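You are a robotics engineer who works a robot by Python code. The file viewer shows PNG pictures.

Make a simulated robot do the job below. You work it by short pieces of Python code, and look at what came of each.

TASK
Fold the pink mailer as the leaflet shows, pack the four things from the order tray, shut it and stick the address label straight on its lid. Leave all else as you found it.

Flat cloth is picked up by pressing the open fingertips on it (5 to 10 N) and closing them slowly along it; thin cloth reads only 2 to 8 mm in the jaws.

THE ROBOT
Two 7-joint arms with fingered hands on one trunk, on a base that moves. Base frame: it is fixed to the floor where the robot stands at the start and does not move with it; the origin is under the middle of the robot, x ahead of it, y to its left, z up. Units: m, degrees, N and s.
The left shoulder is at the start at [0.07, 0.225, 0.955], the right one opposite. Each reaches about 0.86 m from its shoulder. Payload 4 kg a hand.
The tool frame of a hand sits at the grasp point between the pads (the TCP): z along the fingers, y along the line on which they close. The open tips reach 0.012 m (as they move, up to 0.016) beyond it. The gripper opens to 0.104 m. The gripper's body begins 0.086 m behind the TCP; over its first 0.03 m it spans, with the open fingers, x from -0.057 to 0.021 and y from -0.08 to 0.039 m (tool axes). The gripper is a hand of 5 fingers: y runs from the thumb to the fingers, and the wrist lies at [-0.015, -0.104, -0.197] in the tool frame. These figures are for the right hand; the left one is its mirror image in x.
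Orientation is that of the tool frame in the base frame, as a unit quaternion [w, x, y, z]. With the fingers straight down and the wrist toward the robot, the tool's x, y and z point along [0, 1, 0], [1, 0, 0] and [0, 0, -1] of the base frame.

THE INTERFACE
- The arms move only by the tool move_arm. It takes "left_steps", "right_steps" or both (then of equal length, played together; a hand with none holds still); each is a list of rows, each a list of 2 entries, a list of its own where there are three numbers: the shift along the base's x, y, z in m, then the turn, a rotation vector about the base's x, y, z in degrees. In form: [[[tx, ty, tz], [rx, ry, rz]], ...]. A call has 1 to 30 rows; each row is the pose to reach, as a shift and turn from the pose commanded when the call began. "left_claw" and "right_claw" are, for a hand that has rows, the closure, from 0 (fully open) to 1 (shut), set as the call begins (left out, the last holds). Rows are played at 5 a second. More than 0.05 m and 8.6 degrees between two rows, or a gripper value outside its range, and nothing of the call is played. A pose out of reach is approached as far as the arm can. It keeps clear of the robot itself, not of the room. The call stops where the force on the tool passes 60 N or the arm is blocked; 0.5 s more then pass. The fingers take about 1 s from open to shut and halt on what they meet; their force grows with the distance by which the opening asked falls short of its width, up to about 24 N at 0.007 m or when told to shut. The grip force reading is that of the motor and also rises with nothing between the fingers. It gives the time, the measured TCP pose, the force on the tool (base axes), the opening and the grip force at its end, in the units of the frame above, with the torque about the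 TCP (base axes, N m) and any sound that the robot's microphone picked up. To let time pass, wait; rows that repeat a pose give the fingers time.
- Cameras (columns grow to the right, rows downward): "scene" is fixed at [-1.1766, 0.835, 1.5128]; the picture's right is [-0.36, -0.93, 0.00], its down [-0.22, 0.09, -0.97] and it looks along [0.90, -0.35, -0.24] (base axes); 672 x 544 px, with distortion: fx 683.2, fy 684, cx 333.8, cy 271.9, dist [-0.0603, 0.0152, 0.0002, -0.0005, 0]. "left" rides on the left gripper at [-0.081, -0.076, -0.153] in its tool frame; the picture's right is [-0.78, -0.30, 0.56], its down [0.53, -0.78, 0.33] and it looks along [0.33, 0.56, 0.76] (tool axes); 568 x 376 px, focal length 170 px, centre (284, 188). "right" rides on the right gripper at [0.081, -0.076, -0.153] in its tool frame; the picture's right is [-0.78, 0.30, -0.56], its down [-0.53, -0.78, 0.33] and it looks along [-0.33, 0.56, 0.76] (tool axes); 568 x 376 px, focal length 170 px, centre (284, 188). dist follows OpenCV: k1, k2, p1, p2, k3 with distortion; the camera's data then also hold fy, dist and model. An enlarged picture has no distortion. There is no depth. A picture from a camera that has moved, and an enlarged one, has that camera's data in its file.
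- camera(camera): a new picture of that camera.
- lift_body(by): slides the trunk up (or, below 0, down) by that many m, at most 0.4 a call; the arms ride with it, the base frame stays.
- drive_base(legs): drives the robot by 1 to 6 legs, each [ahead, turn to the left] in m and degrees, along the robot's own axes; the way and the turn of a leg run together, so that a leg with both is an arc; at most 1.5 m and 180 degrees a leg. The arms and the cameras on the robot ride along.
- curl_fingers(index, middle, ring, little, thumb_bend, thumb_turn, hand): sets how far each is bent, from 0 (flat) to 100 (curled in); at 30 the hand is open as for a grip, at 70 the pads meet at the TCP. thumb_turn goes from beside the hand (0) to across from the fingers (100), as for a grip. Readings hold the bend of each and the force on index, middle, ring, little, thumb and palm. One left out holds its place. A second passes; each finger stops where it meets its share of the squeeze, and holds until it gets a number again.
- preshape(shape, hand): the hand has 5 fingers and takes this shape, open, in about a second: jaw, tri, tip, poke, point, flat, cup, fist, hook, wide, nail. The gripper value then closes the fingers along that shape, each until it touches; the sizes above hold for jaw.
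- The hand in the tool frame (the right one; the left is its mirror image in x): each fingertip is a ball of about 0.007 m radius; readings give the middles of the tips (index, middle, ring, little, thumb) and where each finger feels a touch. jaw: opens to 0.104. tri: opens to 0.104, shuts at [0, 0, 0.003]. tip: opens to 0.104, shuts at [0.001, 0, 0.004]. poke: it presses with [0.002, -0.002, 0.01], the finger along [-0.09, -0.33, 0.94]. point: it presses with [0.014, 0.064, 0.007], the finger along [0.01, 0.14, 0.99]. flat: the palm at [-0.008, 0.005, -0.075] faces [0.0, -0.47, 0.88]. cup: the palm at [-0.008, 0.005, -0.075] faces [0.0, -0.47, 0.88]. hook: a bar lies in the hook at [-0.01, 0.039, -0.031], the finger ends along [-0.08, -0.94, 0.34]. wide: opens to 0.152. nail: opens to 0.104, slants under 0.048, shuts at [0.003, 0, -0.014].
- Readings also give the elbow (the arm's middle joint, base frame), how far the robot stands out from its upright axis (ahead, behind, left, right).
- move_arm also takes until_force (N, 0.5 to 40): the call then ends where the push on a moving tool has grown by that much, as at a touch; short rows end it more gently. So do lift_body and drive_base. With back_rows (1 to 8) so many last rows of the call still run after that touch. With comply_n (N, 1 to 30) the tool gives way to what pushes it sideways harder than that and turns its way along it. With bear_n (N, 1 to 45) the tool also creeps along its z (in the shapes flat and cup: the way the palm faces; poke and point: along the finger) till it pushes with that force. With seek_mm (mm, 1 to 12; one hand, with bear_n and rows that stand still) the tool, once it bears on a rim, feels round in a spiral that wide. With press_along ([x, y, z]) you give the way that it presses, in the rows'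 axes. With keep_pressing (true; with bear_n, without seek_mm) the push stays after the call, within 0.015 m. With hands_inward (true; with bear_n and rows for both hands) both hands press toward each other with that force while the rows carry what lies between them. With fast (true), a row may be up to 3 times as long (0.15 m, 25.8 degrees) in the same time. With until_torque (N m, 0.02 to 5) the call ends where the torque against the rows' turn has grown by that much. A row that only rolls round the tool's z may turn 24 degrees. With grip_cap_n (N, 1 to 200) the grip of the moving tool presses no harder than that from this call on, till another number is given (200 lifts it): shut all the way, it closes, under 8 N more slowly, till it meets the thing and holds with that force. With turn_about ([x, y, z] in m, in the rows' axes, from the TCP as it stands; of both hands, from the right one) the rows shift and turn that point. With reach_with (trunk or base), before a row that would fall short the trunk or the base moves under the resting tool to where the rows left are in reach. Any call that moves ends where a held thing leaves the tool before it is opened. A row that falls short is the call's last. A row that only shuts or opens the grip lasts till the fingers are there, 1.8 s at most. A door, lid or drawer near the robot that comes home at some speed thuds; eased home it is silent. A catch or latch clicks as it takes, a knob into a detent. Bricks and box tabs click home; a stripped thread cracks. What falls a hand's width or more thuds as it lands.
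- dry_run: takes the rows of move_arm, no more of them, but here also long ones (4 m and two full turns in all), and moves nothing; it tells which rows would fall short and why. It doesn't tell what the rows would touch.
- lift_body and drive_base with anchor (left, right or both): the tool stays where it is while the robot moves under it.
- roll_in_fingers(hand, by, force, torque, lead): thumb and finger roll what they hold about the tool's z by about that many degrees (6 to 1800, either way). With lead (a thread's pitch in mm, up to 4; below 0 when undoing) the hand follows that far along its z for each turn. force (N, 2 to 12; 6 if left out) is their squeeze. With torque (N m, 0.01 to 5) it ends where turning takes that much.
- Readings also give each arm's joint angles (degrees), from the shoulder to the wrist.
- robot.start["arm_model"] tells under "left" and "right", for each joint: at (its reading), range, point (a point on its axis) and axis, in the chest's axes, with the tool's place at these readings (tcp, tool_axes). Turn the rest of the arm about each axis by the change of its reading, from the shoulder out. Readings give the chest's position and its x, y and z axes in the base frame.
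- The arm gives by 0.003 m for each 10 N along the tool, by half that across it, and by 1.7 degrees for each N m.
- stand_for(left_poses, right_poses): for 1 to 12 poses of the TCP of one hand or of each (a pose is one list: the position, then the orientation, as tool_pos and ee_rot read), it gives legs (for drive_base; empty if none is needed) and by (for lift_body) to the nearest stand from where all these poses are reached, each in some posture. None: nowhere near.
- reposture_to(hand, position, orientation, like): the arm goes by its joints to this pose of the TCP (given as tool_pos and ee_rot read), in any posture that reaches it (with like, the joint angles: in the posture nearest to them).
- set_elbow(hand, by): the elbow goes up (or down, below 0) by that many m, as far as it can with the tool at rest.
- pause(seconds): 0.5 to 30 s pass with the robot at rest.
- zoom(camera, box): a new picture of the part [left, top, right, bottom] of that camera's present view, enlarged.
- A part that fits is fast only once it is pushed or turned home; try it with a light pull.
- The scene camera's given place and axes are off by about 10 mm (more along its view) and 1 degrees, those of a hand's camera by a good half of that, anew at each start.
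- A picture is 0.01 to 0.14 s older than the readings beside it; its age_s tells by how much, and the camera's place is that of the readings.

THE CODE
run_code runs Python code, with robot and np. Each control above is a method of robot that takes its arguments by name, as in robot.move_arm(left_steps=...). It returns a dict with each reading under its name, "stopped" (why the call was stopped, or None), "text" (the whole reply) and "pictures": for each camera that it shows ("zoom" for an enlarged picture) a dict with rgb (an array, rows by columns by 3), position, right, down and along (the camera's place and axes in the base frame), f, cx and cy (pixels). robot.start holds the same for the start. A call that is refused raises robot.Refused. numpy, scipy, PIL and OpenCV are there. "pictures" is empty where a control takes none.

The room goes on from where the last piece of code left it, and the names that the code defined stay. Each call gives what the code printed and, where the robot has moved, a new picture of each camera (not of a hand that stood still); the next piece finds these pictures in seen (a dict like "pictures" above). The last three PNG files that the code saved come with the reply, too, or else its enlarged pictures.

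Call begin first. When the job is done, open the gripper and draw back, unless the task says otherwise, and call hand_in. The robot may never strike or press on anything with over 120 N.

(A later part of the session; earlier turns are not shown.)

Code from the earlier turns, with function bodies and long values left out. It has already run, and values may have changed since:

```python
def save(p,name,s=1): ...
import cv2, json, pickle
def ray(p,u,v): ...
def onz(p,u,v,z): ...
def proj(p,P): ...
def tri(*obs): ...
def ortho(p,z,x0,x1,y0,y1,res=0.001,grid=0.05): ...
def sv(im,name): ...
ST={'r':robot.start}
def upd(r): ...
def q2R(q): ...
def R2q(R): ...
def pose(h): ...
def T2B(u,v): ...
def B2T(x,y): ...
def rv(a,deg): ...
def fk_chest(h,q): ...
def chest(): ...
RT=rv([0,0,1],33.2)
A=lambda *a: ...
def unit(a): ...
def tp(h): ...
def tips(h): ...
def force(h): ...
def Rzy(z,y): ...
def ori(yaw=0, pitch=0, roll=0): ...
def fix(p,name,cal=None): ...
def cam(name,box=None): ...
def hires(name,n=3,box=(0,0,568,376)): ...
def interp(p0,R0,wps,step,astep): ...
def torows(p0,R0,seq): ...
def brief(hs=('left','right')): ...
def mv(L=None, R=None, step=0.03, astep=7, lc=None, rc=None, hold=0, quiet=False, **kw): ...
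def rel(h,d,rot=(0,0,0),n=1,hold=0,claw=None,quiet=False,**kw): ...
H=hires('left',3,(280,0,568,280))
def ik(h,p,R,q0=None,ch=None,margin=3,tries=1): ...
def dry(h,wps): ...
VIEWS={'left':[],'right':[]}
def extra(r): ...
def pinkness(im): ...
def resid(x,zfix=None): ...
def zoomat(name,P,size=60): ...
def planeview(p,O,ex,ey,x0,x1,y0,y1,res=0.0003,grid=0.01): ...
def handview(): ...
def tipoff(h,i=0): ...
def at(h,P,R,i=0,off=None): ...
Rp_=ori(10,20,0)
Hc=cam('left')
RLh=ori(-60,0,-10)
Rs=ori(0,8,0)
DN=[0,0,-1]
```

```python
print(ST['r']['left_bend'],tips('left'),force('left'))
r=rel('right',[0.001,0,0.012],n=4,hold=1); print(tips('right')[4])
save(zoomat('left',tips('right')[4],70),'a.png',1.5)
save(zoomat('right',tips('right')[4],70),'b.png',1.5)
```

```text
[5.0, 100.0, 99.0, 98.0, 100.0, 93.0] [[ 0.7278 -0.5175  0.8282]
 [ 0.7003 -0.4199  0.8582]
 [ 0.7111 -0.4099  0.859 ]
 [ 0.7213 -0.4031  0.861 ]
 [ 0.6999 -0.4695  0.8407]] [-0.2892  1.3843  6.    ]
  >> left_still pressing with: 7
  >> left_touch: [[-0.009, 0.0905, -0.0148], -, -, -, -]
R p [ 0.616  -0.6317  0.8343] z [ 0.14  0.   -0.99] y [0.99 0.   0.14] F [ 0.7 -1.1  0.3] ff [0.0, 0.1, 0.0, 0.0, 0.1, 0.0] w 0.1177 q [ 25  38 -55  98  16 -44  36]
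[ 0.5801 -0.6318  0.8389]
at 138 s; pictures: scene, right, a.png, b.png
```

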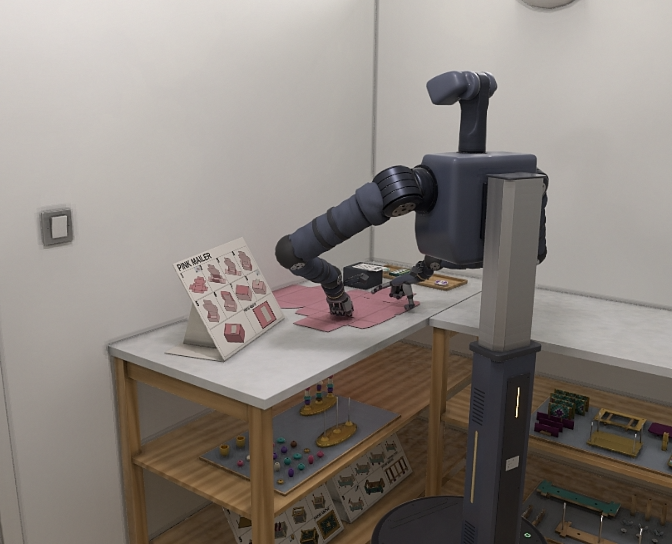

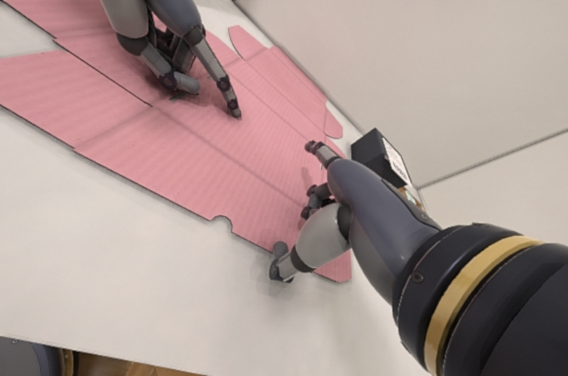

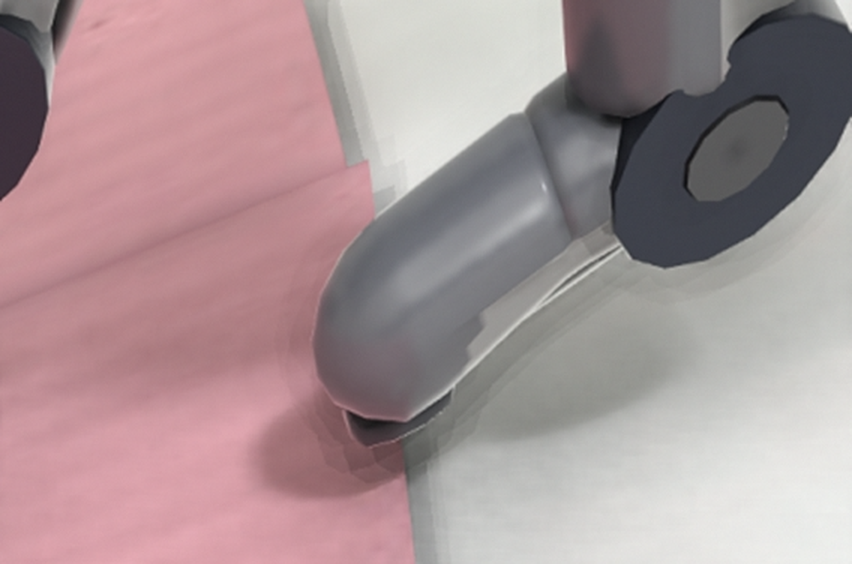

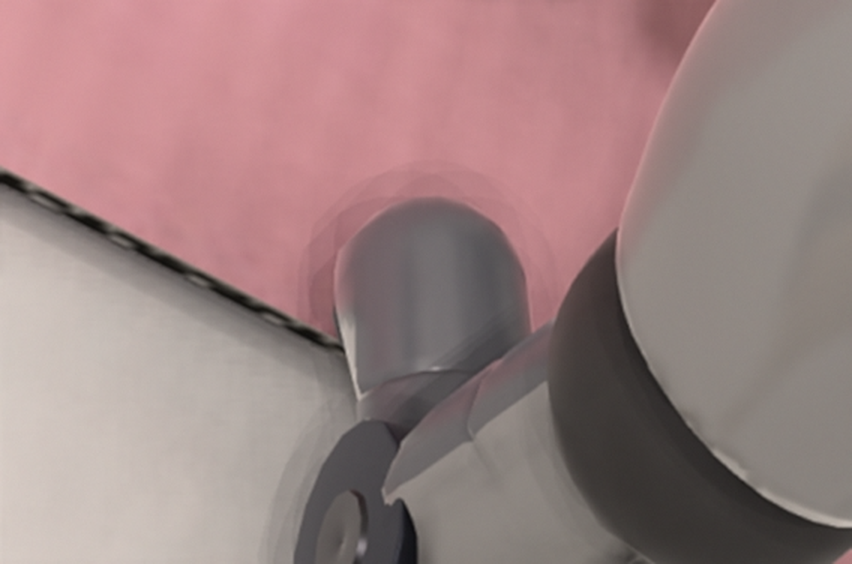

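```python
rel('right',[-0.02,0,0.05],n=3,quiet=True)
upd(robot.preshape(shape='nail',hand='right')); rel('right',[0,0,0],claw=0.62,hold=6,quiet=True)
upd(robot.curl_fingers(index=0,hand='right')); upd(robot.pause(seconds=1.5)); print(ST['r']['right_fingertips'],ST['r']['right_bend'])
Rs=ori(0,6,0)
mv(R=at('right',A(0.565,-0.63,0.84),Rs,4),hold=1,quiet=True)
rel('right',[0,0,-0.02],n=10,until_force=2.5,quiet=True)
r=rel('right',[0,0,0],hold=2,bear_n=4,press_along=DN); print(tips('right')[4])
ims=[]
for i in range(4):
    r=rel('right',[0.004,0,0],n=2,hold=1,bear_n=4,press_along=DN); print(tips('right')[4])
    ims.append(zoomat('left',tips('right')[4],45)['rgb'])
    if force('right')[0]<-5: break
sv(np.hstack(ims),'a.png')
```

```text
>> left_still pressing with: 7
  >> left_touch: [[-0.0087, 0.0906, -0.0159], -, -, -, -]
  >> left_still pressing with: 7
  >> left_touch: [[-0.0087, 0.0914, -0.0146], -, -, -, -]
[[0.0099, 0.0817, -0.0162], [-0.0105, -0.0043, -0.0468], [-0.0255, -0.0066, -0.0552], [-0.0372, -0.0078, -0.0618], [0.001, -0.0274, -0.0156]] [15.0, 93.0, 95.0, 96.0, 44.0, 100.0]
  >> left_still pressing with: 7
  >> left_touch: [[-0.0098, 0.0914, -0.0151], -, -, -, -]
  >> left_still pressing with: 7
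  >> left_touch: [[-0.0087, 0.0925, -0.0155], -, -, -, -]
  >> stopped in row 9 (right hand): the force on the tool changed by as much as was asked; the commanded pose now lies on the row's line, as far along as the tool got
STOPPED stopped in row 9 (right hand): the force on the tool changed by as much as was asked; the commanded pose now lies on the row's line, as far along as the tool got
  >> left_still pressing with: 7
  >> left_touch: [[-0.0088, 0.0921, -0.0155], -, -, -, -]
  >> right_touch: [-, -, -, -, [0.0046, -0.0312, -0.007]]
R p [ 0.5928 -0.6298  0.817 ] z [ 0.1   0.01 -1.  ] y [1.  0.  0.1] F [-1.4  0.6  4.7] ff [0.0, 0.0, 0.0, 0.0, 4.4, 0.0] w 0.1093 q [ 22  38 -55  99  17 -45  36]
[ 0.564  -0.6289  0.8299]
  >> left_still pressing with: 7
  >> left_touch: [[-0.0091, 0.092, -0.0151], -, -, -, -]
  >> right_touch: [-, -, -, -, [0.0042, -0.0313, -0.0072]]
R p [ 0.5963 -0.6309  0.8155] z [ 0.1   0.01 -1.  ] y [1.  0.  0.1] F [-2.   1.   3.1] ff [0.0, 0.0, 0.0, 0.0, 3.4, 0.1] w 0.1094 q [ 23  38 -55  99  17 -45  36]
[ 0.5675 -0.63    0.8284]
  >> left_still pressing with: 7
  >> left_touch: [[-0.0093, 0.0922, -0.0148], -, -, -, -]
  >> right_touch: [-, -, -, -, [0.0035, -0.0304, -0.007]]
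R p [ 0.6006 -0.6304  0.8165] z [ 0.1  0.  -1. ] y [1.  0.  0.1] F [-0.9 -1.1  2.6] ff [0.0, 0.0, 0.1, 0.0, 3.3, 0.0] w 0.1094 q [ 23  38 -55  98  18 -45  35]
[ 0.5718 -0.6295  0.8294]
  >> left_still pressing with: 7
  >> left_touch: [[-0.0069, 0.0931, -0.0153], -, -, -, -]
  >> right_touch: [-, -, -, -, [-0.0004, -0.0271, -0.0083]]
R p [ 0.6029 -0.6309  0.8168] z [ 0.1  0.  -1. ] y [1.  0.  0.1] F [-5.6 -0.9  5.7] ff [0.0, 0.0, 0.0, 0.1, 9.3, 0.1] w 0.1104 q [ 24  37 -55  97  18 -45  35]
[ 0.5736 -0.6303  0.8291]
at 152 s; pictures: scene, right, a.png
```

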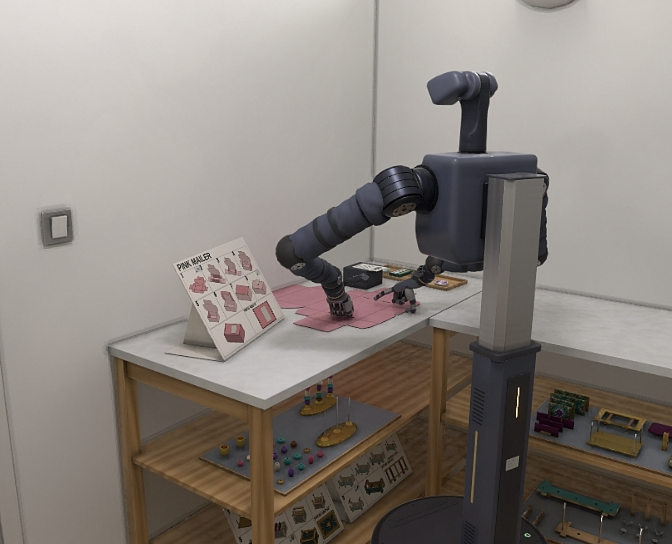

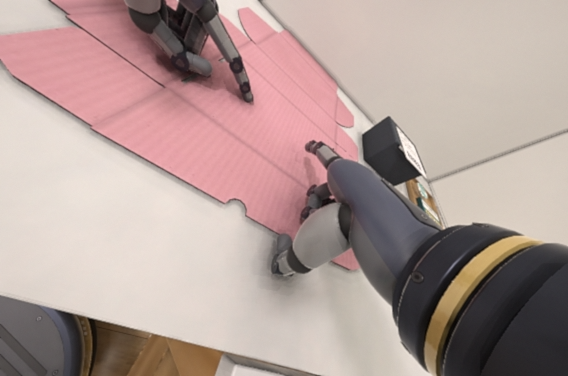

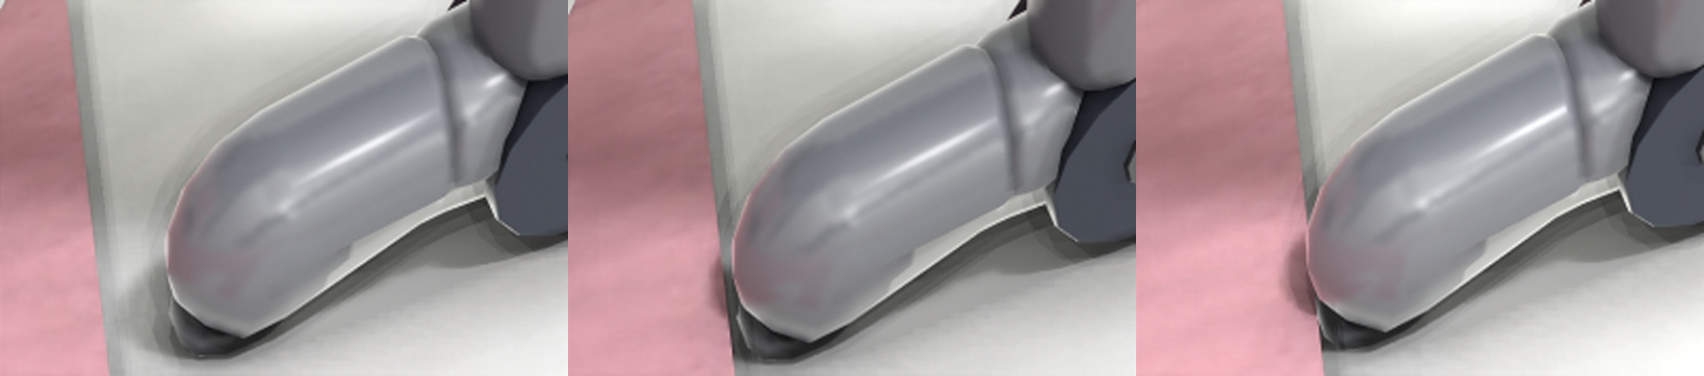

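```python
def extra(r):
    keys=set(robot.start.keys())
    for l in r['text'].split('\n'):
        k=l.split(':')[0]
        if k not in keys and not any(s in k for s in ('joints allow','mean force','still pressing','_touch','stopped in')): print('  >>',l)
ims=[]
for i in range(3):
    r=rel('right',[0.0003,0,0.003],n=2,hold=1); print(tips('right')[4],r.get('right_touch'))
    ims.append(zoomat('left',tips('right')[4],45)['rgb'])
sv(np.hstack(ims),'a.png')
```

```text
R p [ 0.603  -0.6316  0.816 ] z [ 0.1  0.  -1. ] y [1.  0.  0.1] F [-5.9  0.6  1.8] ff [0.0, 0.0, 0.0, 0.0, 6.3, 0.0] w 0.1106 q [ 24  37 -55  97  18 -45  35]
[ 0.5726 -0.6299  0.8279] [None, None, None, None, [-0.0023, -0.025, -0.0085]]
R p [ 0.6025 -0.6305  0.8183] z [ 0.1  0.  -1. ] y [1.  0.  0.1] F [-4.4  0.  -0.6] ff [0.1, 0.1, 0.0, 0.0, 4.0, 0.1] w 0.1107 q [ 24  37 -55  98  18 -45  35]
[ 0.572  -0.6281  0.8302] [None, None, None, None, [-0.0032, -0.0231, -0.0085]]
R p [ 0.6036 -0.6305  0.8205] z [ 0.1  0.  -1. ] y [1.  0.  0.1] F [-3.8 -0.  -1.5] ff [0.0, 0.0, 0.1, 0.1, 4.8, 0.0] w 0.111 q [ 24  37 -55  98  18 -46  35]
[ 0.5731 -0.6281  0.8324] [None, None, None, None, [-0.0028, -0.0234, -0.0076]]
at 154 s; pictures: scene, right, a.png
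```

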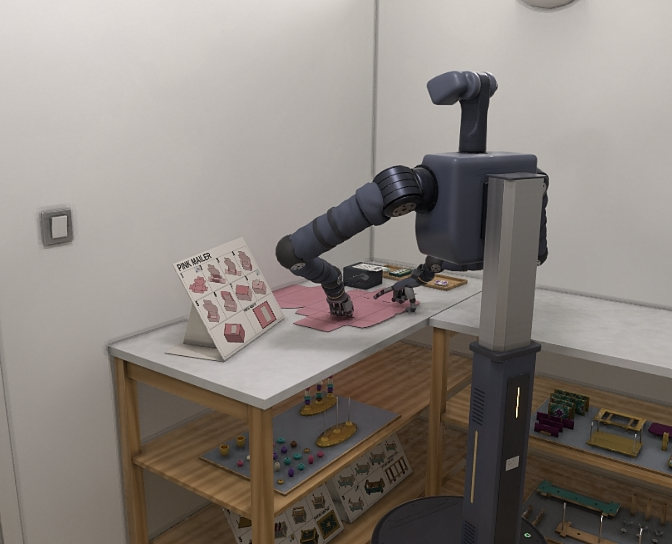

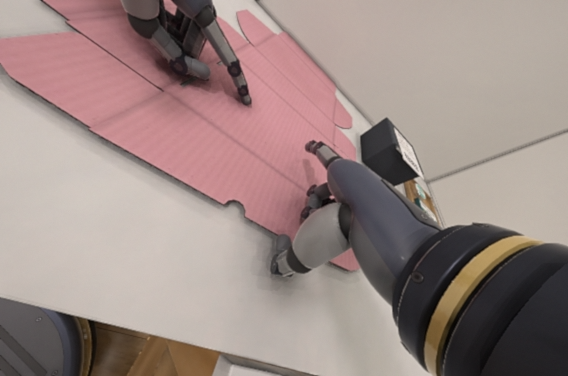

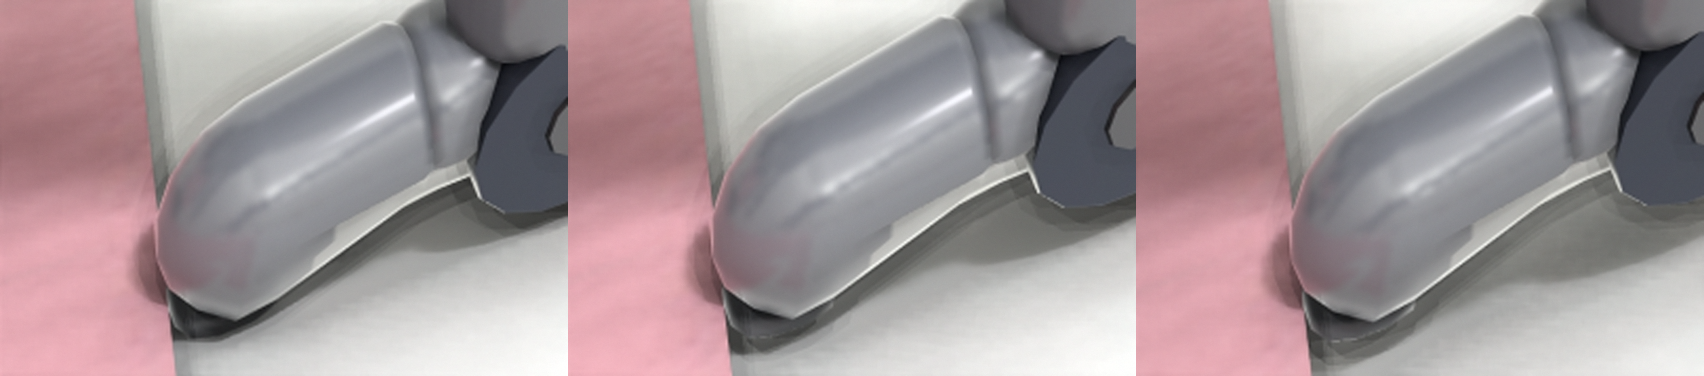

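```python
def relrows(h,ds,rots=None,quiet=False,claw=None,**kw):
    rows=[[(RT@np.array(d,float)).tolist(),(RT@np.array(rots[i] if rots is not None else (0,0,0),float)).tolist()] for i,d in enumerate(ds)]
    a=dict(kw); a[h+'_steps']=rows
    if claw is not None: a[h+'_claw']=claw
    r=upd(robot.move_arm(**a)); extra(r)
    if r['stopped']: print('STOPPED',r['stopped'][:90])
    if not quiet: brief([h])
    return r
def arc(a,r=0.079): a=np.radians(a); return A(-r*np.cos(a),0,r*np.sin(a))
ims=[]
for a0,a1 in [(3,12),(12,22),(22,32)]:
    r=relrows('right',[arc(a)-arc(a0) for a in np.linspace(a0,a1,6)[1:]]+[arc(a1)-arc(a0)]*2); print(tips('right')[4],r.get('right_touch'),RT.T@np.array(r['right_mean force']))
    ims.append(zoomat('left',tips('right')[4],100)['rgb'])
sv(np.hstack(ims),'a.png')
```

```text
R p [ 0.6076 -0.6295  0.8346] z [ 0.1   0.01 -1.  ] y [1.  0.  0.1] F [ 0.  -0.1 -0.2] ff [0.0, 0.0, 0.0, 0.0, 0.0, 0.1] w 0.1095 q [ 25  38 -55 100  19 -48  35]
[ 0.578  -0.6284  0.8465] None [ 0.0117  0.2553 -0.12  ]
R p [ 0.6127 -0.6314  0.8481] z [ 0.1   0.01 -1.  ] y [1.  0.  0.1] F [-1.1 -0.5  0.3] ff [0.0, 0.0, 0.0, 0.1, 0.1, 0.0] w 0.1095 q [ 26  38 -54 101  20 -50  34]
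[ 0.5831 -0.6303  0.86  ] None [-0.0565  0.4433  0.31  ]
R p [ 0.6177 -0.6305  0.8602] z [ 0.1   0.01 -1.  ] y [1.  0.  0.1] F [ 0.1 -0.3  0.1] ff [0.1, 0.0, 0.0, 0.0, 0.0, 0.0] w 0.1094 q [ 28  38 -54 102  22 -51  34]
[ 0.5881 -0.6295  0.8721] None [-0.2975 -0.2355 -0.19  ]
at 159 s; pictures: scene, right, a.png
```

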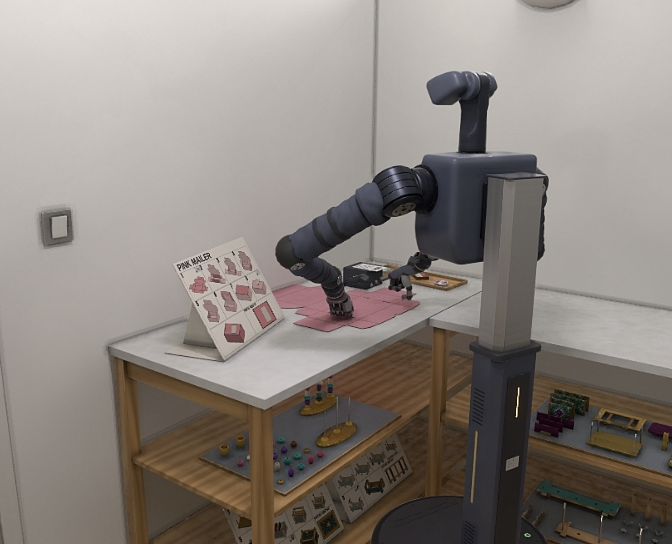

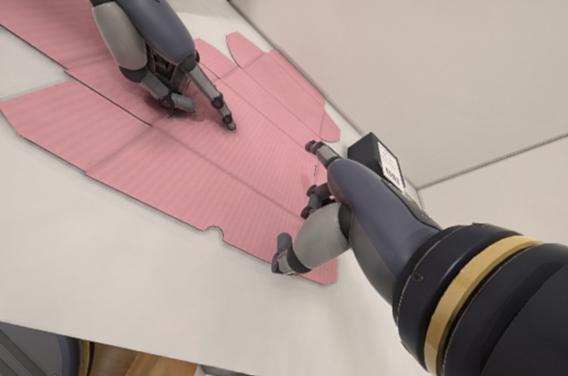

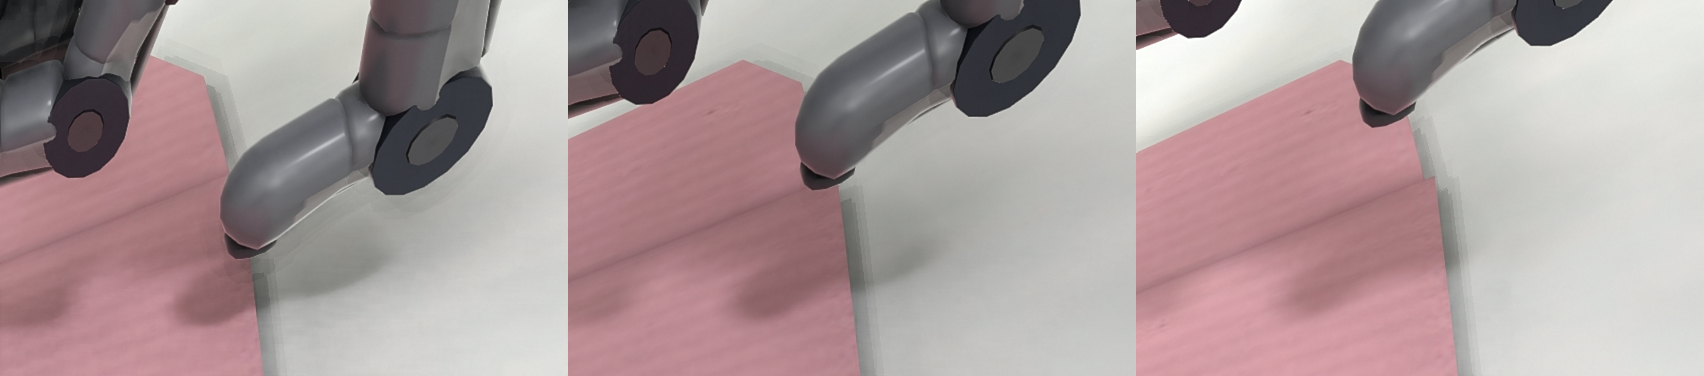

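```python
mv(R=at('right',A(0.53,-0.62,0.85),Rs,4),hold=1)
a=hires('left',3,(280,0,568,376)); b=hires('right',3,(0,60,370,310))
sv(np.hstack([ortho(a,0.8222,0.54,0.74,-0.80,-0.36,0.0005,0.02)]),'a.png')
sv(np.hstack([ortho(b,0.8222,0.54,0.74,-0.80,-0.36,0.0005,0.02)]),'b.png')
save(zoomat('right',A(0.58,-0.573,0.822),60),'c.png',1.5)
```

```text
R p [ 0.5593 -0.6218  0.838 ] z [ 0.1  -0.   -0.99] y [0.99 0.   0.1 ] F [-0.4  0.4 -0.8] ff [0.0, 0.0, 0.1, 0.0, 0.0, 0.0] w 0.1095 q [ 18  43 -53 109  14 -49  39]
at 160 s; pictures: scene, right, a.png, b.png, c.png
```

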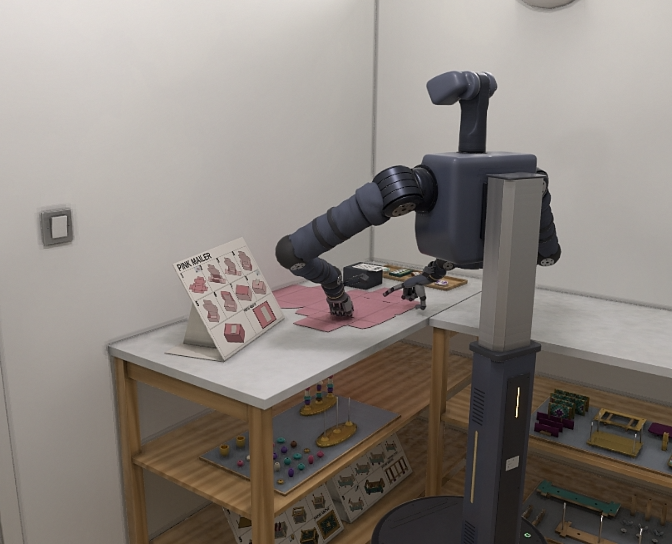

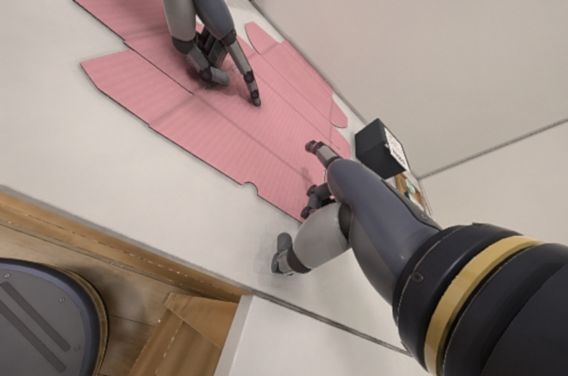

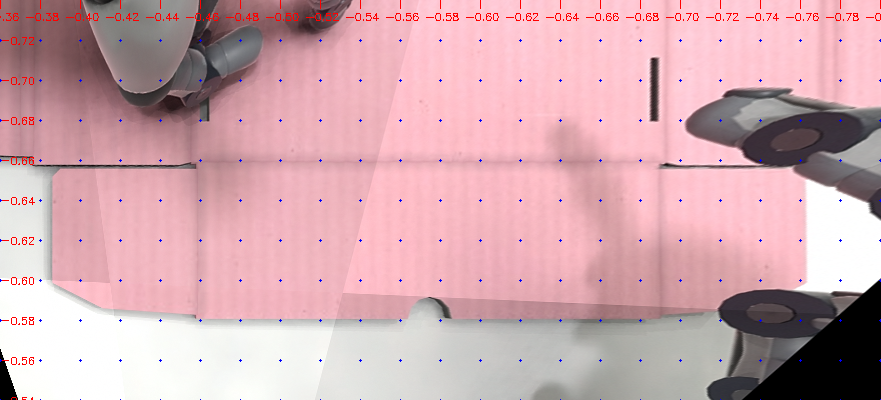

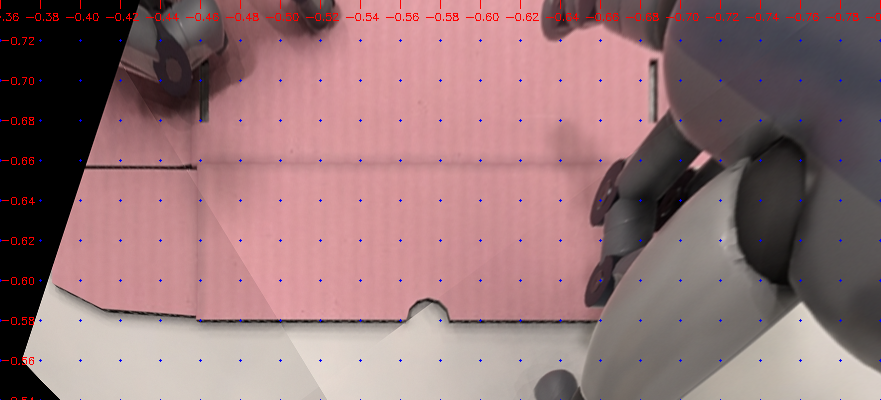

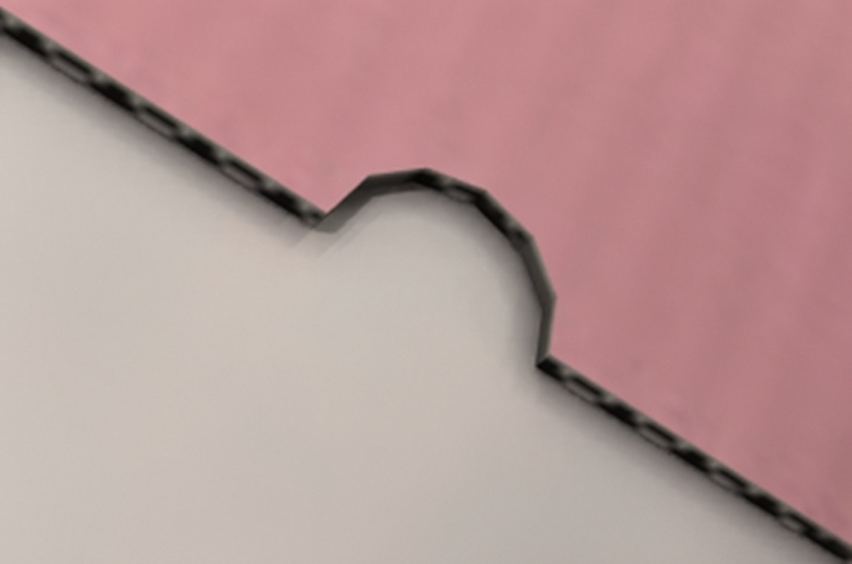

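```python
rel('left',[0,0,0.06],n=3,quiet=True)
mv(L=(A(0.66,-0.42,0.96),ori(-30,0,0)),R=(A(0.62,-0.70,0.96),ori(10,0,0)),quiet=True)
r=upd(robot.drive_base(legs=[[0,13]])); print(r['robot x, y, heading'],B2T(*r['robot x, y, heading'][:2]))
upd(robot.lift_body(by=-0.05))
for h in ('left','right'):
    upd(robot.preshape(shape='nail',hand=h)); rel(h,[0,0,0],claw=0.6,hold=8,quiet=True); print(ST['r'][h+'_fingertips'])
RLn=ori(-20,-6,0); RRn=ori(15,-6,0)
for P in (A(0.897,-0.42,0.83),A(0.745,-0.42,0.83)): print(ik('left',*at('left',P,RLn)))
for P in (A(0.897,-0.727,0.83),A(0.745,-0.727,0.83)): print(ik('right',*at('right',P,RRn)))
brief()
```

```text
[0.319, -0.1583, 23.1] [ 0.1802 -0.3071]
[[-0.002, 0.028, -0.014], [0.0089, -0.0037, -0.0469], [0.0245, -0.0072, -0.0552], [0.038, -0.0083, -0.0616], [-0.0008, -0.0291, -0.015]]
[[-0.0001, 0.0278, -0.0141], [-0.0105, -0.0043, -0.0468], [-0.0255, -0.0066, -0.0552], [-0.0367, -0.007, -0.0617], [0.0008, -0.0291, -0.0148]]
(np.float64(8.420104915452817e-05), array([ 62.8019,   1.8738, -77.4006,  38.9154,  45.8034, -49.268 ,
        35.8397]), array([ 0.5808, -0.1585,  1.1098]), array([ 0.7968, -0.3654,  1.026 ]))
(np.float64(7.951373030368581e-05), array([ 53.7124,  16.6644, -81.6442,  84.7927,  27.998 , -68.6209,
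        64.0089]), array([ 0.5611, -0.0694,  1.0689]), array([ 0.6449, -0.3654,  1.026 ]))
(np.float64(0.07089958615942252), array([ 66.3118,  13.7233, -52.94  ,   7.9693,  78.4768, -43.8225,
       -44.6346]), array([ 0.5136, -0.6327,  1.1533]), array([ 0.7909, -0.7261,  1.0492]))
(np.float64(9.308759811557779e-05), array([ 42.7838,  47.5522, -54.5372,  73.5745,  66.0845, -48.5403,
        -7.9007]), array([ 0.3383, -0.8001,  1.0926]), array([ 0.6401, -0.7703,  1.026 ]))
L p [ 0.6732 -0.3127  0.9087] z [-0.  0. -1.] y [ 0.95 -0.3  -0.  ] F [ 0.8 -0.2 -1.1] ff [0.1, 0.1, 0.0, 0.0, 0.1, 0.1] w 0.0414 q [ 54  37 -78 118  25 -81  72]
R p [ 0.6957 -0.5945  0.9099] z [ 0.  0. -1.] y [0.92 0.38 0.  ] F [0.6 0.6 0.9] ff [0.0, 0.0, 0.1, 0.0, 0.1, 0.0] w 0.0417 q [ 43  49 -54 102  53 -57  13]
at 174 s; pictures: scene, right, left
```

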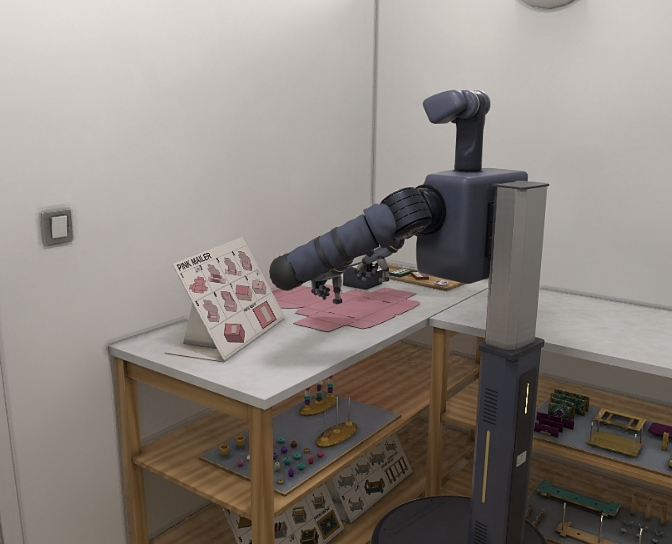

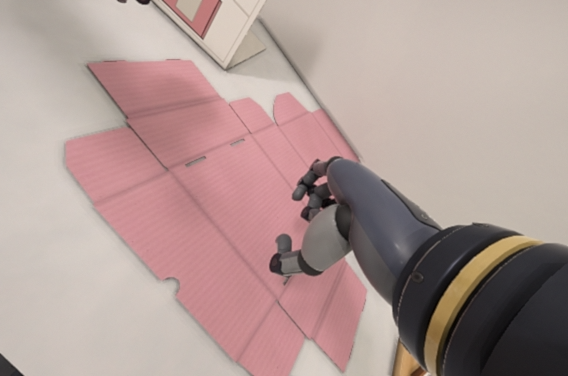

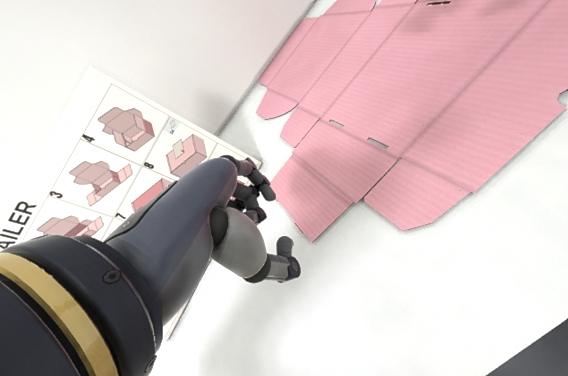

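```python
for h in VIEWS: VIEWS[h]=[fix(v['raw'],h) for v in VIEWS[h]]
Hc=fix(H['raw'],'left')
def crop(p,P,w=200,s=2):
    u,v=proj(p,P)[0]; l=int(np.clip(u-w/2,0,p['rgb'].shape[1]-w)); t=int(np.clip(v-w/2,0,p['rgb'].shape[0]-w))
    q=dict(p); q['rgb']=cv2.resize(np.ascontiguousarray(p['rgb'][t:t+w,l:l+w]),None,fx=s,fy=s,interpolation=cv2.INTER_CUBIC)
    q['f']=p['f']*s; q['cx']=(p['cx']-l+0.5)*s-0.5; q['cy']=(p['cy']-t+0.5)*s-0.5
    if 'fy' in q: q['fy']=p['fy']*s
    return q
for z in (0.87,0.88,0.89):
    pass
ims=[np.hstack([ortho(v,z,0.78,1.0,-0.94,-0.74,0.0006,0.02) for v in (Hc,VIEWS['right'][0],VIEWS['right'][4],VIEWS['right'][2])]) for z in (0.875,0.885)]
sv(np.vstack(ims),'a.png')
```

```text
at 174 s; pictures: a.png
```

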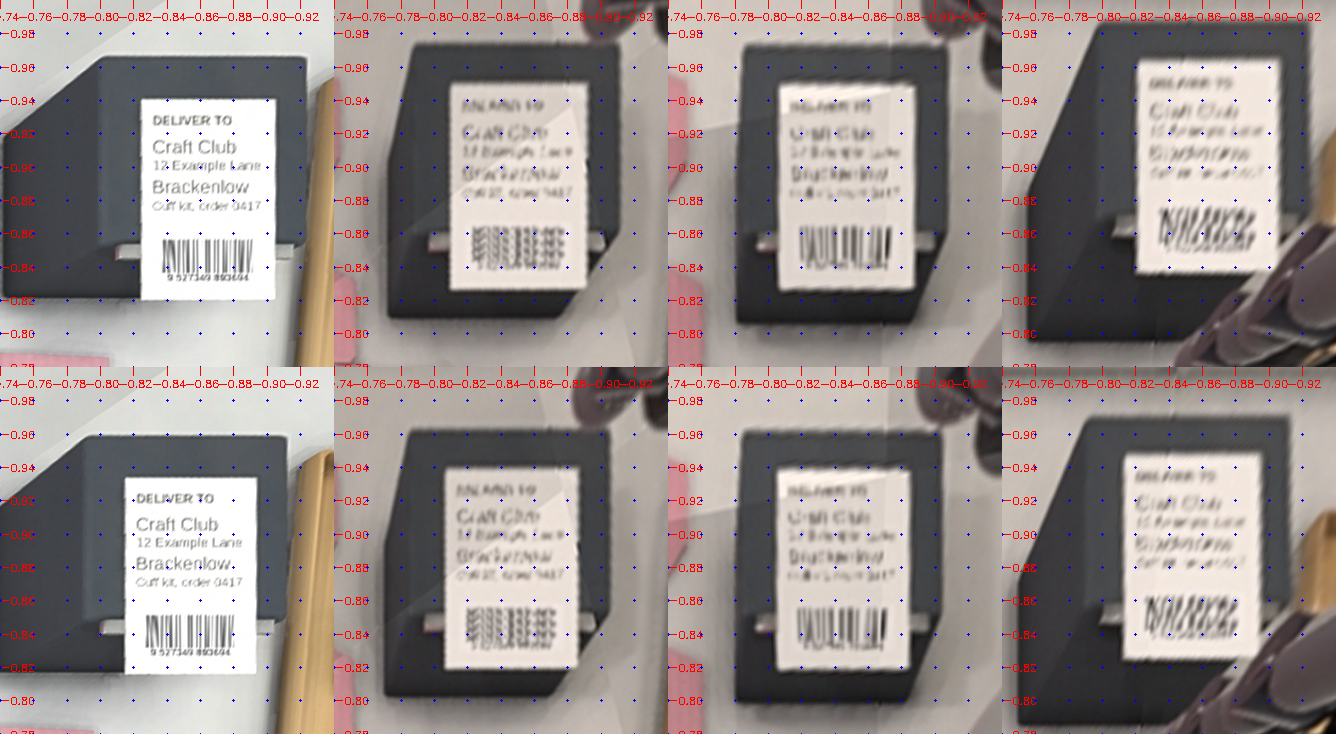

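```python
for h in ('left','right'): upd(robot.preshape(shape='point',hand=h))
upd(robot.pause(seconds=1.5)); print(tipoff('left'),tipoff('right'))
RLp=ori(-10,10,0); RRp=ori(-28,12,0)
PL=A(0.899,-0.427,0.828); PR=A(0.898,-0.720,0.828)
for P in (PL,PL-A(0.16,0,0)): print(ik('left',*at('left',P,RLp)))
for P in (PR,PR-A(0.16,0,0)): print(ik('right',*at('right',P,RRp)))
mv(L=[at('left',A(0.80,-0.42,0.90),RLp)],R=[at('right',A(0.80,-0.71,0.90),RRp)])
mv(L=[at('left',PL+A(0,0,0.02),RLp)],R=[at('right',PR+A(0,0,0.02),RRp)],hold=2,step=0.015)
print(tips('left')[0],tips('right')[0])
```

```text
[-0.0144  0.0624 -0.0008] [0.0139 0.0634 0.0003]
(np.float64(9.003779588973163e-05), array([ 54.0904,  11.3182, -79.4041,  65.1914,  10.9588, -55.806 ,
        73.2551]), array([ 0.5621, -0.1002,  1.068 ]), array([ 0.7085, -0.3635,  0.9925]))
(np.float64(4.6690746649414444e-05), array([ 45.1847,  18.0638, -85.9126,  96.9496,  -0.5533, -78.7665,
        86.2018]), array([ 0.5298, -0.0561,  1.0326]), array([ 0.5486, -0.3635,  0.9925]))
(np.float64(5.70261906223578e-06), array([ 41.1838,  24.4179, -45.4071,  61.6844,   4.0548, -49.6927,
        57.2634]), array([ 0.4008, -0.7004,  1.0356]), array([ 0.7031, -0.6491,  0.9863]))
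(np.float64(3.930910908969281e-06), array([ 18.2   ,  44.7189, -42.5593, 100.5195,  -0.3823, -60.5743,
        69.7803]), array([ 0.2634, -0.7769,  1.0298]), array([ 0.5431, -0.6491,  0.9863]))
L p [ 0.7422 -0.395   0.89  ] z [ 0.17 -0.03 -0.98] y [ 0.97 -0.17  0.17] F [ 1.   0.3 -0.1] ff [0.0, 0.1, 0.0, 0.0, 0.0, 0.1] w 0.0 q [ 55  20 -80  98  11 -79  79]
R p [ 0.7384 -0.6924  0.885 ] z [ 0.18 -0.1  -0.98] y [ 0.86 -0.46  0.2 ] F [-1.  -0.4  0.1] ff [0.0, 0.0, 0.1, 0.1, 0.1, 0.0] w 0.096 q [ 33  41 -45  98   9 -69  63]
L p [ 0.8393 -0.3988  0.8376] z [ 0.17 -0.03 -0.98] y [ 0.97 -0.17  0.17] F [ 1.1  0.1 -0.4] ff [0.0, 0.1, 0.0, 0.1, 0.0, 0.0] w 0.0 q [ 56  13 -79  70  13 -59  73]
R p [ 0.8349 -0.7036  0.8355] z [ 0.19 -0.1  -0.98] y [ 0.86 -0.46  0.21] F [0.9 0.1 0. ] ff [0.0, 0.0, 0.0, 0.0, 0.0, 0.1] w 0.096 q [ 42  27 -47  66   6 -53  57]
[ 0.8972 -0.4237  0.8492] [ 0.8962 -0.7204  0.8488]
at 183 s; pictures: scene, right, left
```

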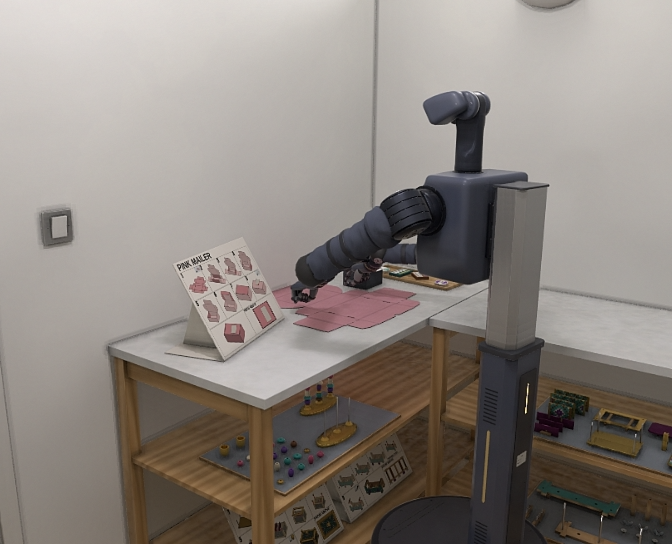

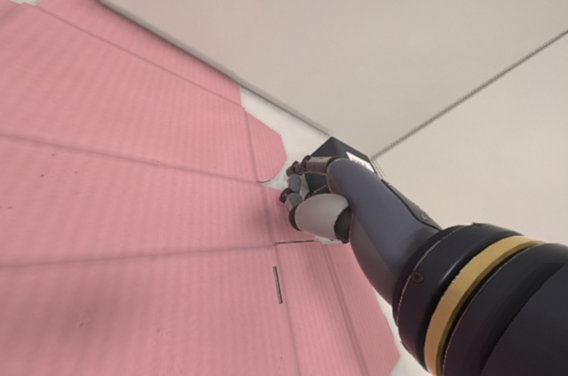

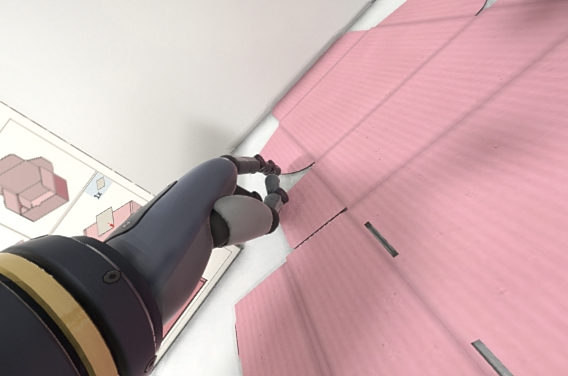

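```python
def both(dl,dr,n=1,hold=0,quiet=False,**kw):
    a=dict(kw)
    for h,d in (('left',dl),('right',dr)):
        d=RT@np.array(d,float); rows=[[(d*k/n).tolist(),[0,0,0]] for k in range(1,n+1)]; a[h+'_steps']=rows+[rows[-1]]*hold
    r=upd(robot.move_arm(**a)); extra(r)
    if r['stopped']: print('STOPPED',r['stopped'][:90])
    if not quiet: brief()
    return r
for h in ('left','right'):
    rel(h,[0.001,0,-0.028],n=14,until_force=2,quiet=True); print(tips(h)[0])
r=both([0,0,0],[0,0,0],hold=2,bear_n=2,press_along=DN); print(tips('left')[0],tips('right')[0])
r=both([-0.03,0,0],[-0.03,0,0],n=8,bear_n=2,press_along=DN); print(tips('left')[0],tips('right')[0])
sv(np.hstack([ortho(cam(h),0.8218,0.55,1.15,-0.92,-0.25,0.001,0.05) for h in ('left','right')]),'a.png')
```

```text
STOPPED stopped in row 14 (left hand): the force on the tool changed by as much as was asked; the commanded pose now lies on the row's line, as far along as the tool got
[ 0.9001 -0.4265  0.8262]
STOPPED stopped in row 14 (right hand): the force on the tool changed by as much as was asked; the commanded pose now lies on the row's line, as far along as the tool got
[ 0.899  -0.7192  0.8258]
L p [ 0.8402 -0.4014  0.8152] z [ 0.18 -0.03 -0.98] y [ 0.97 -0.17  0.18] F [ 0.1 -0.3  1.1] ff [1.2, 0.0, 0.0, 0.0, 0.1, 0.1] w 0.0 q [ 54  12 -80  66  11 -56  74]
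R p [ 0.8373 -0.7021  0.8118] z [ 0.19 -0.1  -0.98] y [ 0.86 -0.46  0.22] F [ 0.4 -0.6  2. ] ff [2.3, 0.0, 0.0, 0.0, 0.1, 0.0] w 0.0 q [ 42  25 -47  62   4 -49  59]
[ 0.8987 -0.4259  0.8266] [ 0.897  -0.7188  0.8253]
L p [ 0.8112 -0.4002  0.8141] z [ 0.18 -0.03 -0.98] y [ 0.97 -0.17  0.18] F [1.3 0.9 2.4] ff [2.8, 0.0, 0.0, 0.0, 0.1, 0.1] w 0.0 q [ 52  14 -80  73   8 -60  76]
R p [ 0.8057 -0.7034  0.8119] z [ 0.19 -0.1  -0.98] y [ 0.86 -0.46  0.22] F [0.2 0.6 1.5] ff [2.3, 0.1, 0.1, 0.0, 0.1, 0.0] w 0.0957 q [ 37  29 -46  71   3 -52  60]
[ 0.8713 -0.4246  0.826 ] [ 0.8662 -0.7196  0.8256]
at 193 s; pictures: scene, right, left, a.png
```

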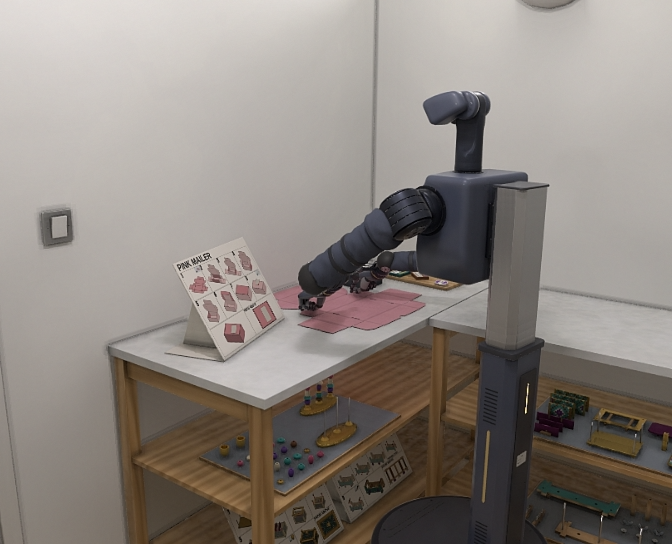

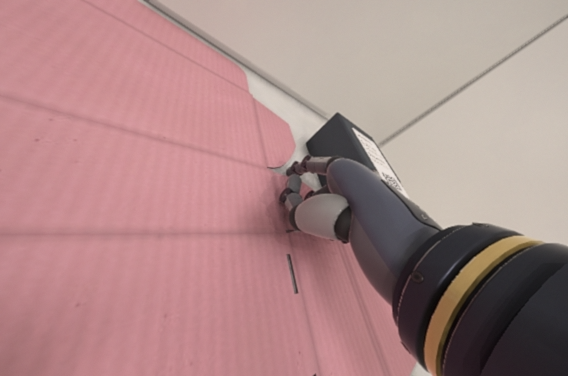

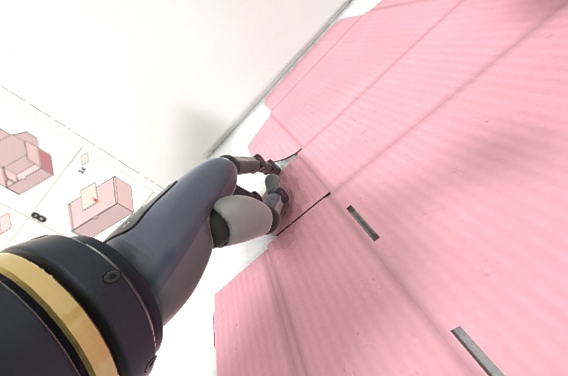

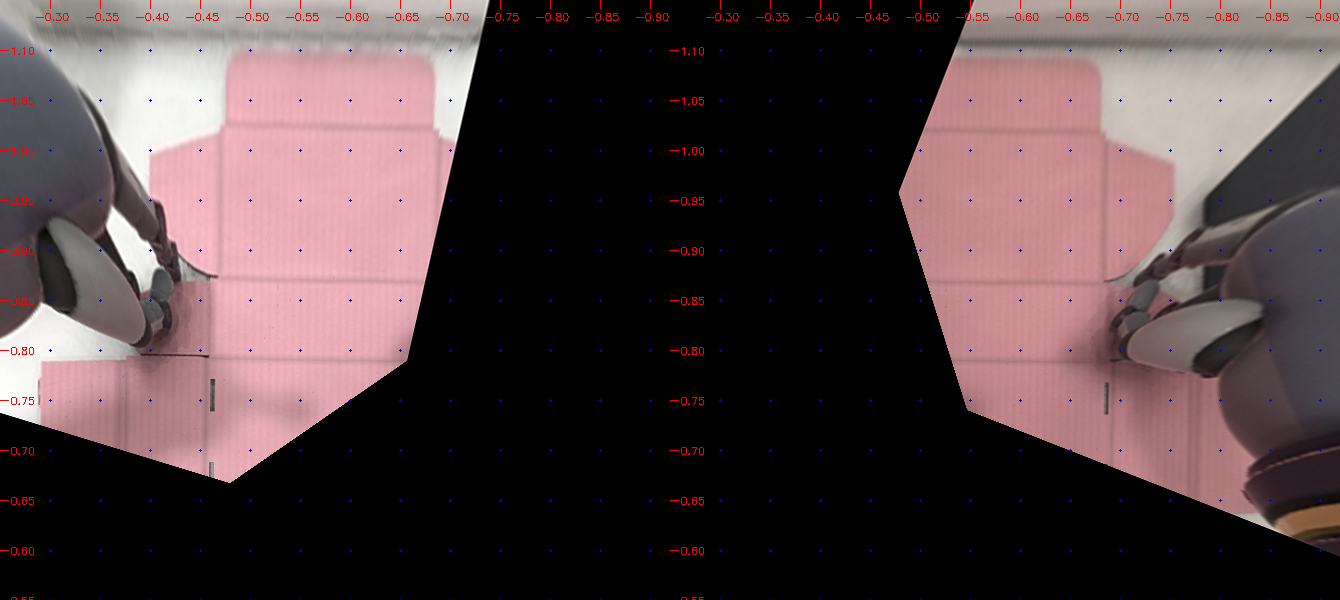

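```python
for d in (0.05,0.025,0.025,0.024):
    r=both([-d-(0.001 if d==0.05 else 0),0,0],[-d,0,0],n=int(d/0.005),bear_n=2,press_along=DN); print(tips('left')[0],tips('right')[0])
    if max(force('left')[0],force('right')[0])>4: break
both([0.003,0,0.06],[0.003,0,0.06],n=3,quiet=True)
mv(L=(A(0.62,-0.36,1.0),ori(-30,0,0)),R=(A(0.58,-0.74,1.0),ori(10,0,0)))
sv(np.hstack([ortho(cam(h),0.8218,0.4,1.05,-0.92,-0.25,0.001,0.05) for h in ('left','right')]),'a.png')
```

```text
L p [ 0.7608 -0.401   0.8139] z [ 0.17 -0.03 -0.98] y [ 0.97 -0.17  0.18] F [ 1.7 -0.1  2.1] ff [2.2, 0.1, 0.1, 0.0, 0.0, 0.0] w 0.096 q [ 48  16 -80  84   4 -68  79]
R p [ 0.7573 -0.7029  0.8104] z [ 0.19 -0.1  -0.98] y [ 0.86 -0.46  0.22] F [ 1.  -0.3  0.5] ff [1.6, 0.1, 0.1, 0.0, 0.0, 0.0] w 0.0 q [ 29  35 -44  84   2 -56  63]
[ 0.8195 -0.4258  0.825 ] [ 0.8179 -0.7195  0.8246]
L p [ 0.7356 -0.4008  0.8143] z [ 0.17 -0.03 -0.98] y [ 0.97 -0.17  0.18] F [0.9 0.1 1.6] ff [2.4, 0.0, 0.0, 0.0, 0.1, 0.0] w 0.0002 q [ 46  17 -80  89   2 -72  80]
R p [ 0.731  -0.7021  0.8127] z [ 0.19 -0.1  -0.98] y [ 0.86 -0.46  0.22] F [0.  1.3 2.5] ff [2.3, 0.1, 0.0, 0.1, 0.0, 0.1] w 0.0 q [ 25  38 -43  90   1 -58  65]
[ 0.7936 -0.4253  0.825 ] [ 0.7915 -0.7177  0.8264]
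L p [ 0.7109 -0.3995  0.8149] z [ 0.17 -0.03 -0.98] y [ 0.97 -0.17  0.18] F [ 0.3 -1.5  3.3] ff [2.0, 0.1, 0.0, 0.0, 0.0, 0.0] w 0.0002 q [ 44  18 -81  93   0 -75  82]
R p [ 0.7078 -0.7025  0.8124] z [ 0.19 -0.1  -0.98] y [ 0.86 -0.46  0.22] F [1.2 0.  2.1] ff [2.6, 0.0, 0.0, 0.0, 0.1, 0.0] w 0.0 q [ 22  40 -42  95   0 -59  67]
[ 0.7683 -0.4232  0.8264] [ 0.7682 -0.7181  0.8262]
L p [ 0.6858 -0.401   0.8141] z [ 0.18 -0.03 -0.98] y [ 0.97 -0.17  0.18] F [1.5 0.5 3.1] ff [2.3, 0.0, 0.0, 0.0, 0.0, 0.0] w 0.0002 q [ 42  18 -82  96  -3 -78  82]
R p [ 0.6818 -0.7022  0.8129] z [ 0.19 -0.1  -0.98] y [ 0.86 -0.46  0.22] F [0.8 0.5 1. ] ff [2.0, 0.0, 0.0, 0.0, 0.1, 0.0] w 0.0958 q [ 18  43 -41 100  -1 -60  68]
[ 0.7431 -0.4247  0.8258] [ 0.7411 -0.7182  0.8257]
L p [ 0.6224 -0.3595  0.9976] z [ 0. -0. -1.] y [ 0.86 -0.5   0.  ] F [-0.1  0.8 -0.5] ff [0.1, 0.0, 0.0, 0.0, 0.1, 0.0] w 0.0959 q [ 56  29 -68 127  34 -94  61]
R p [ 0.5785 -0.7385  1.0027] z [ 0. -0. -1.] y [0.98 0.18 0.  ] F [-0.3  0.2 -0.5] ff [0.0, 0.1, 0.0, 0.0, 0.0, 0.0] w 0.0 q [ 25  86 -33 120  73 -49  16]
at 202 s; pictures: scene, right, left, a.png
```

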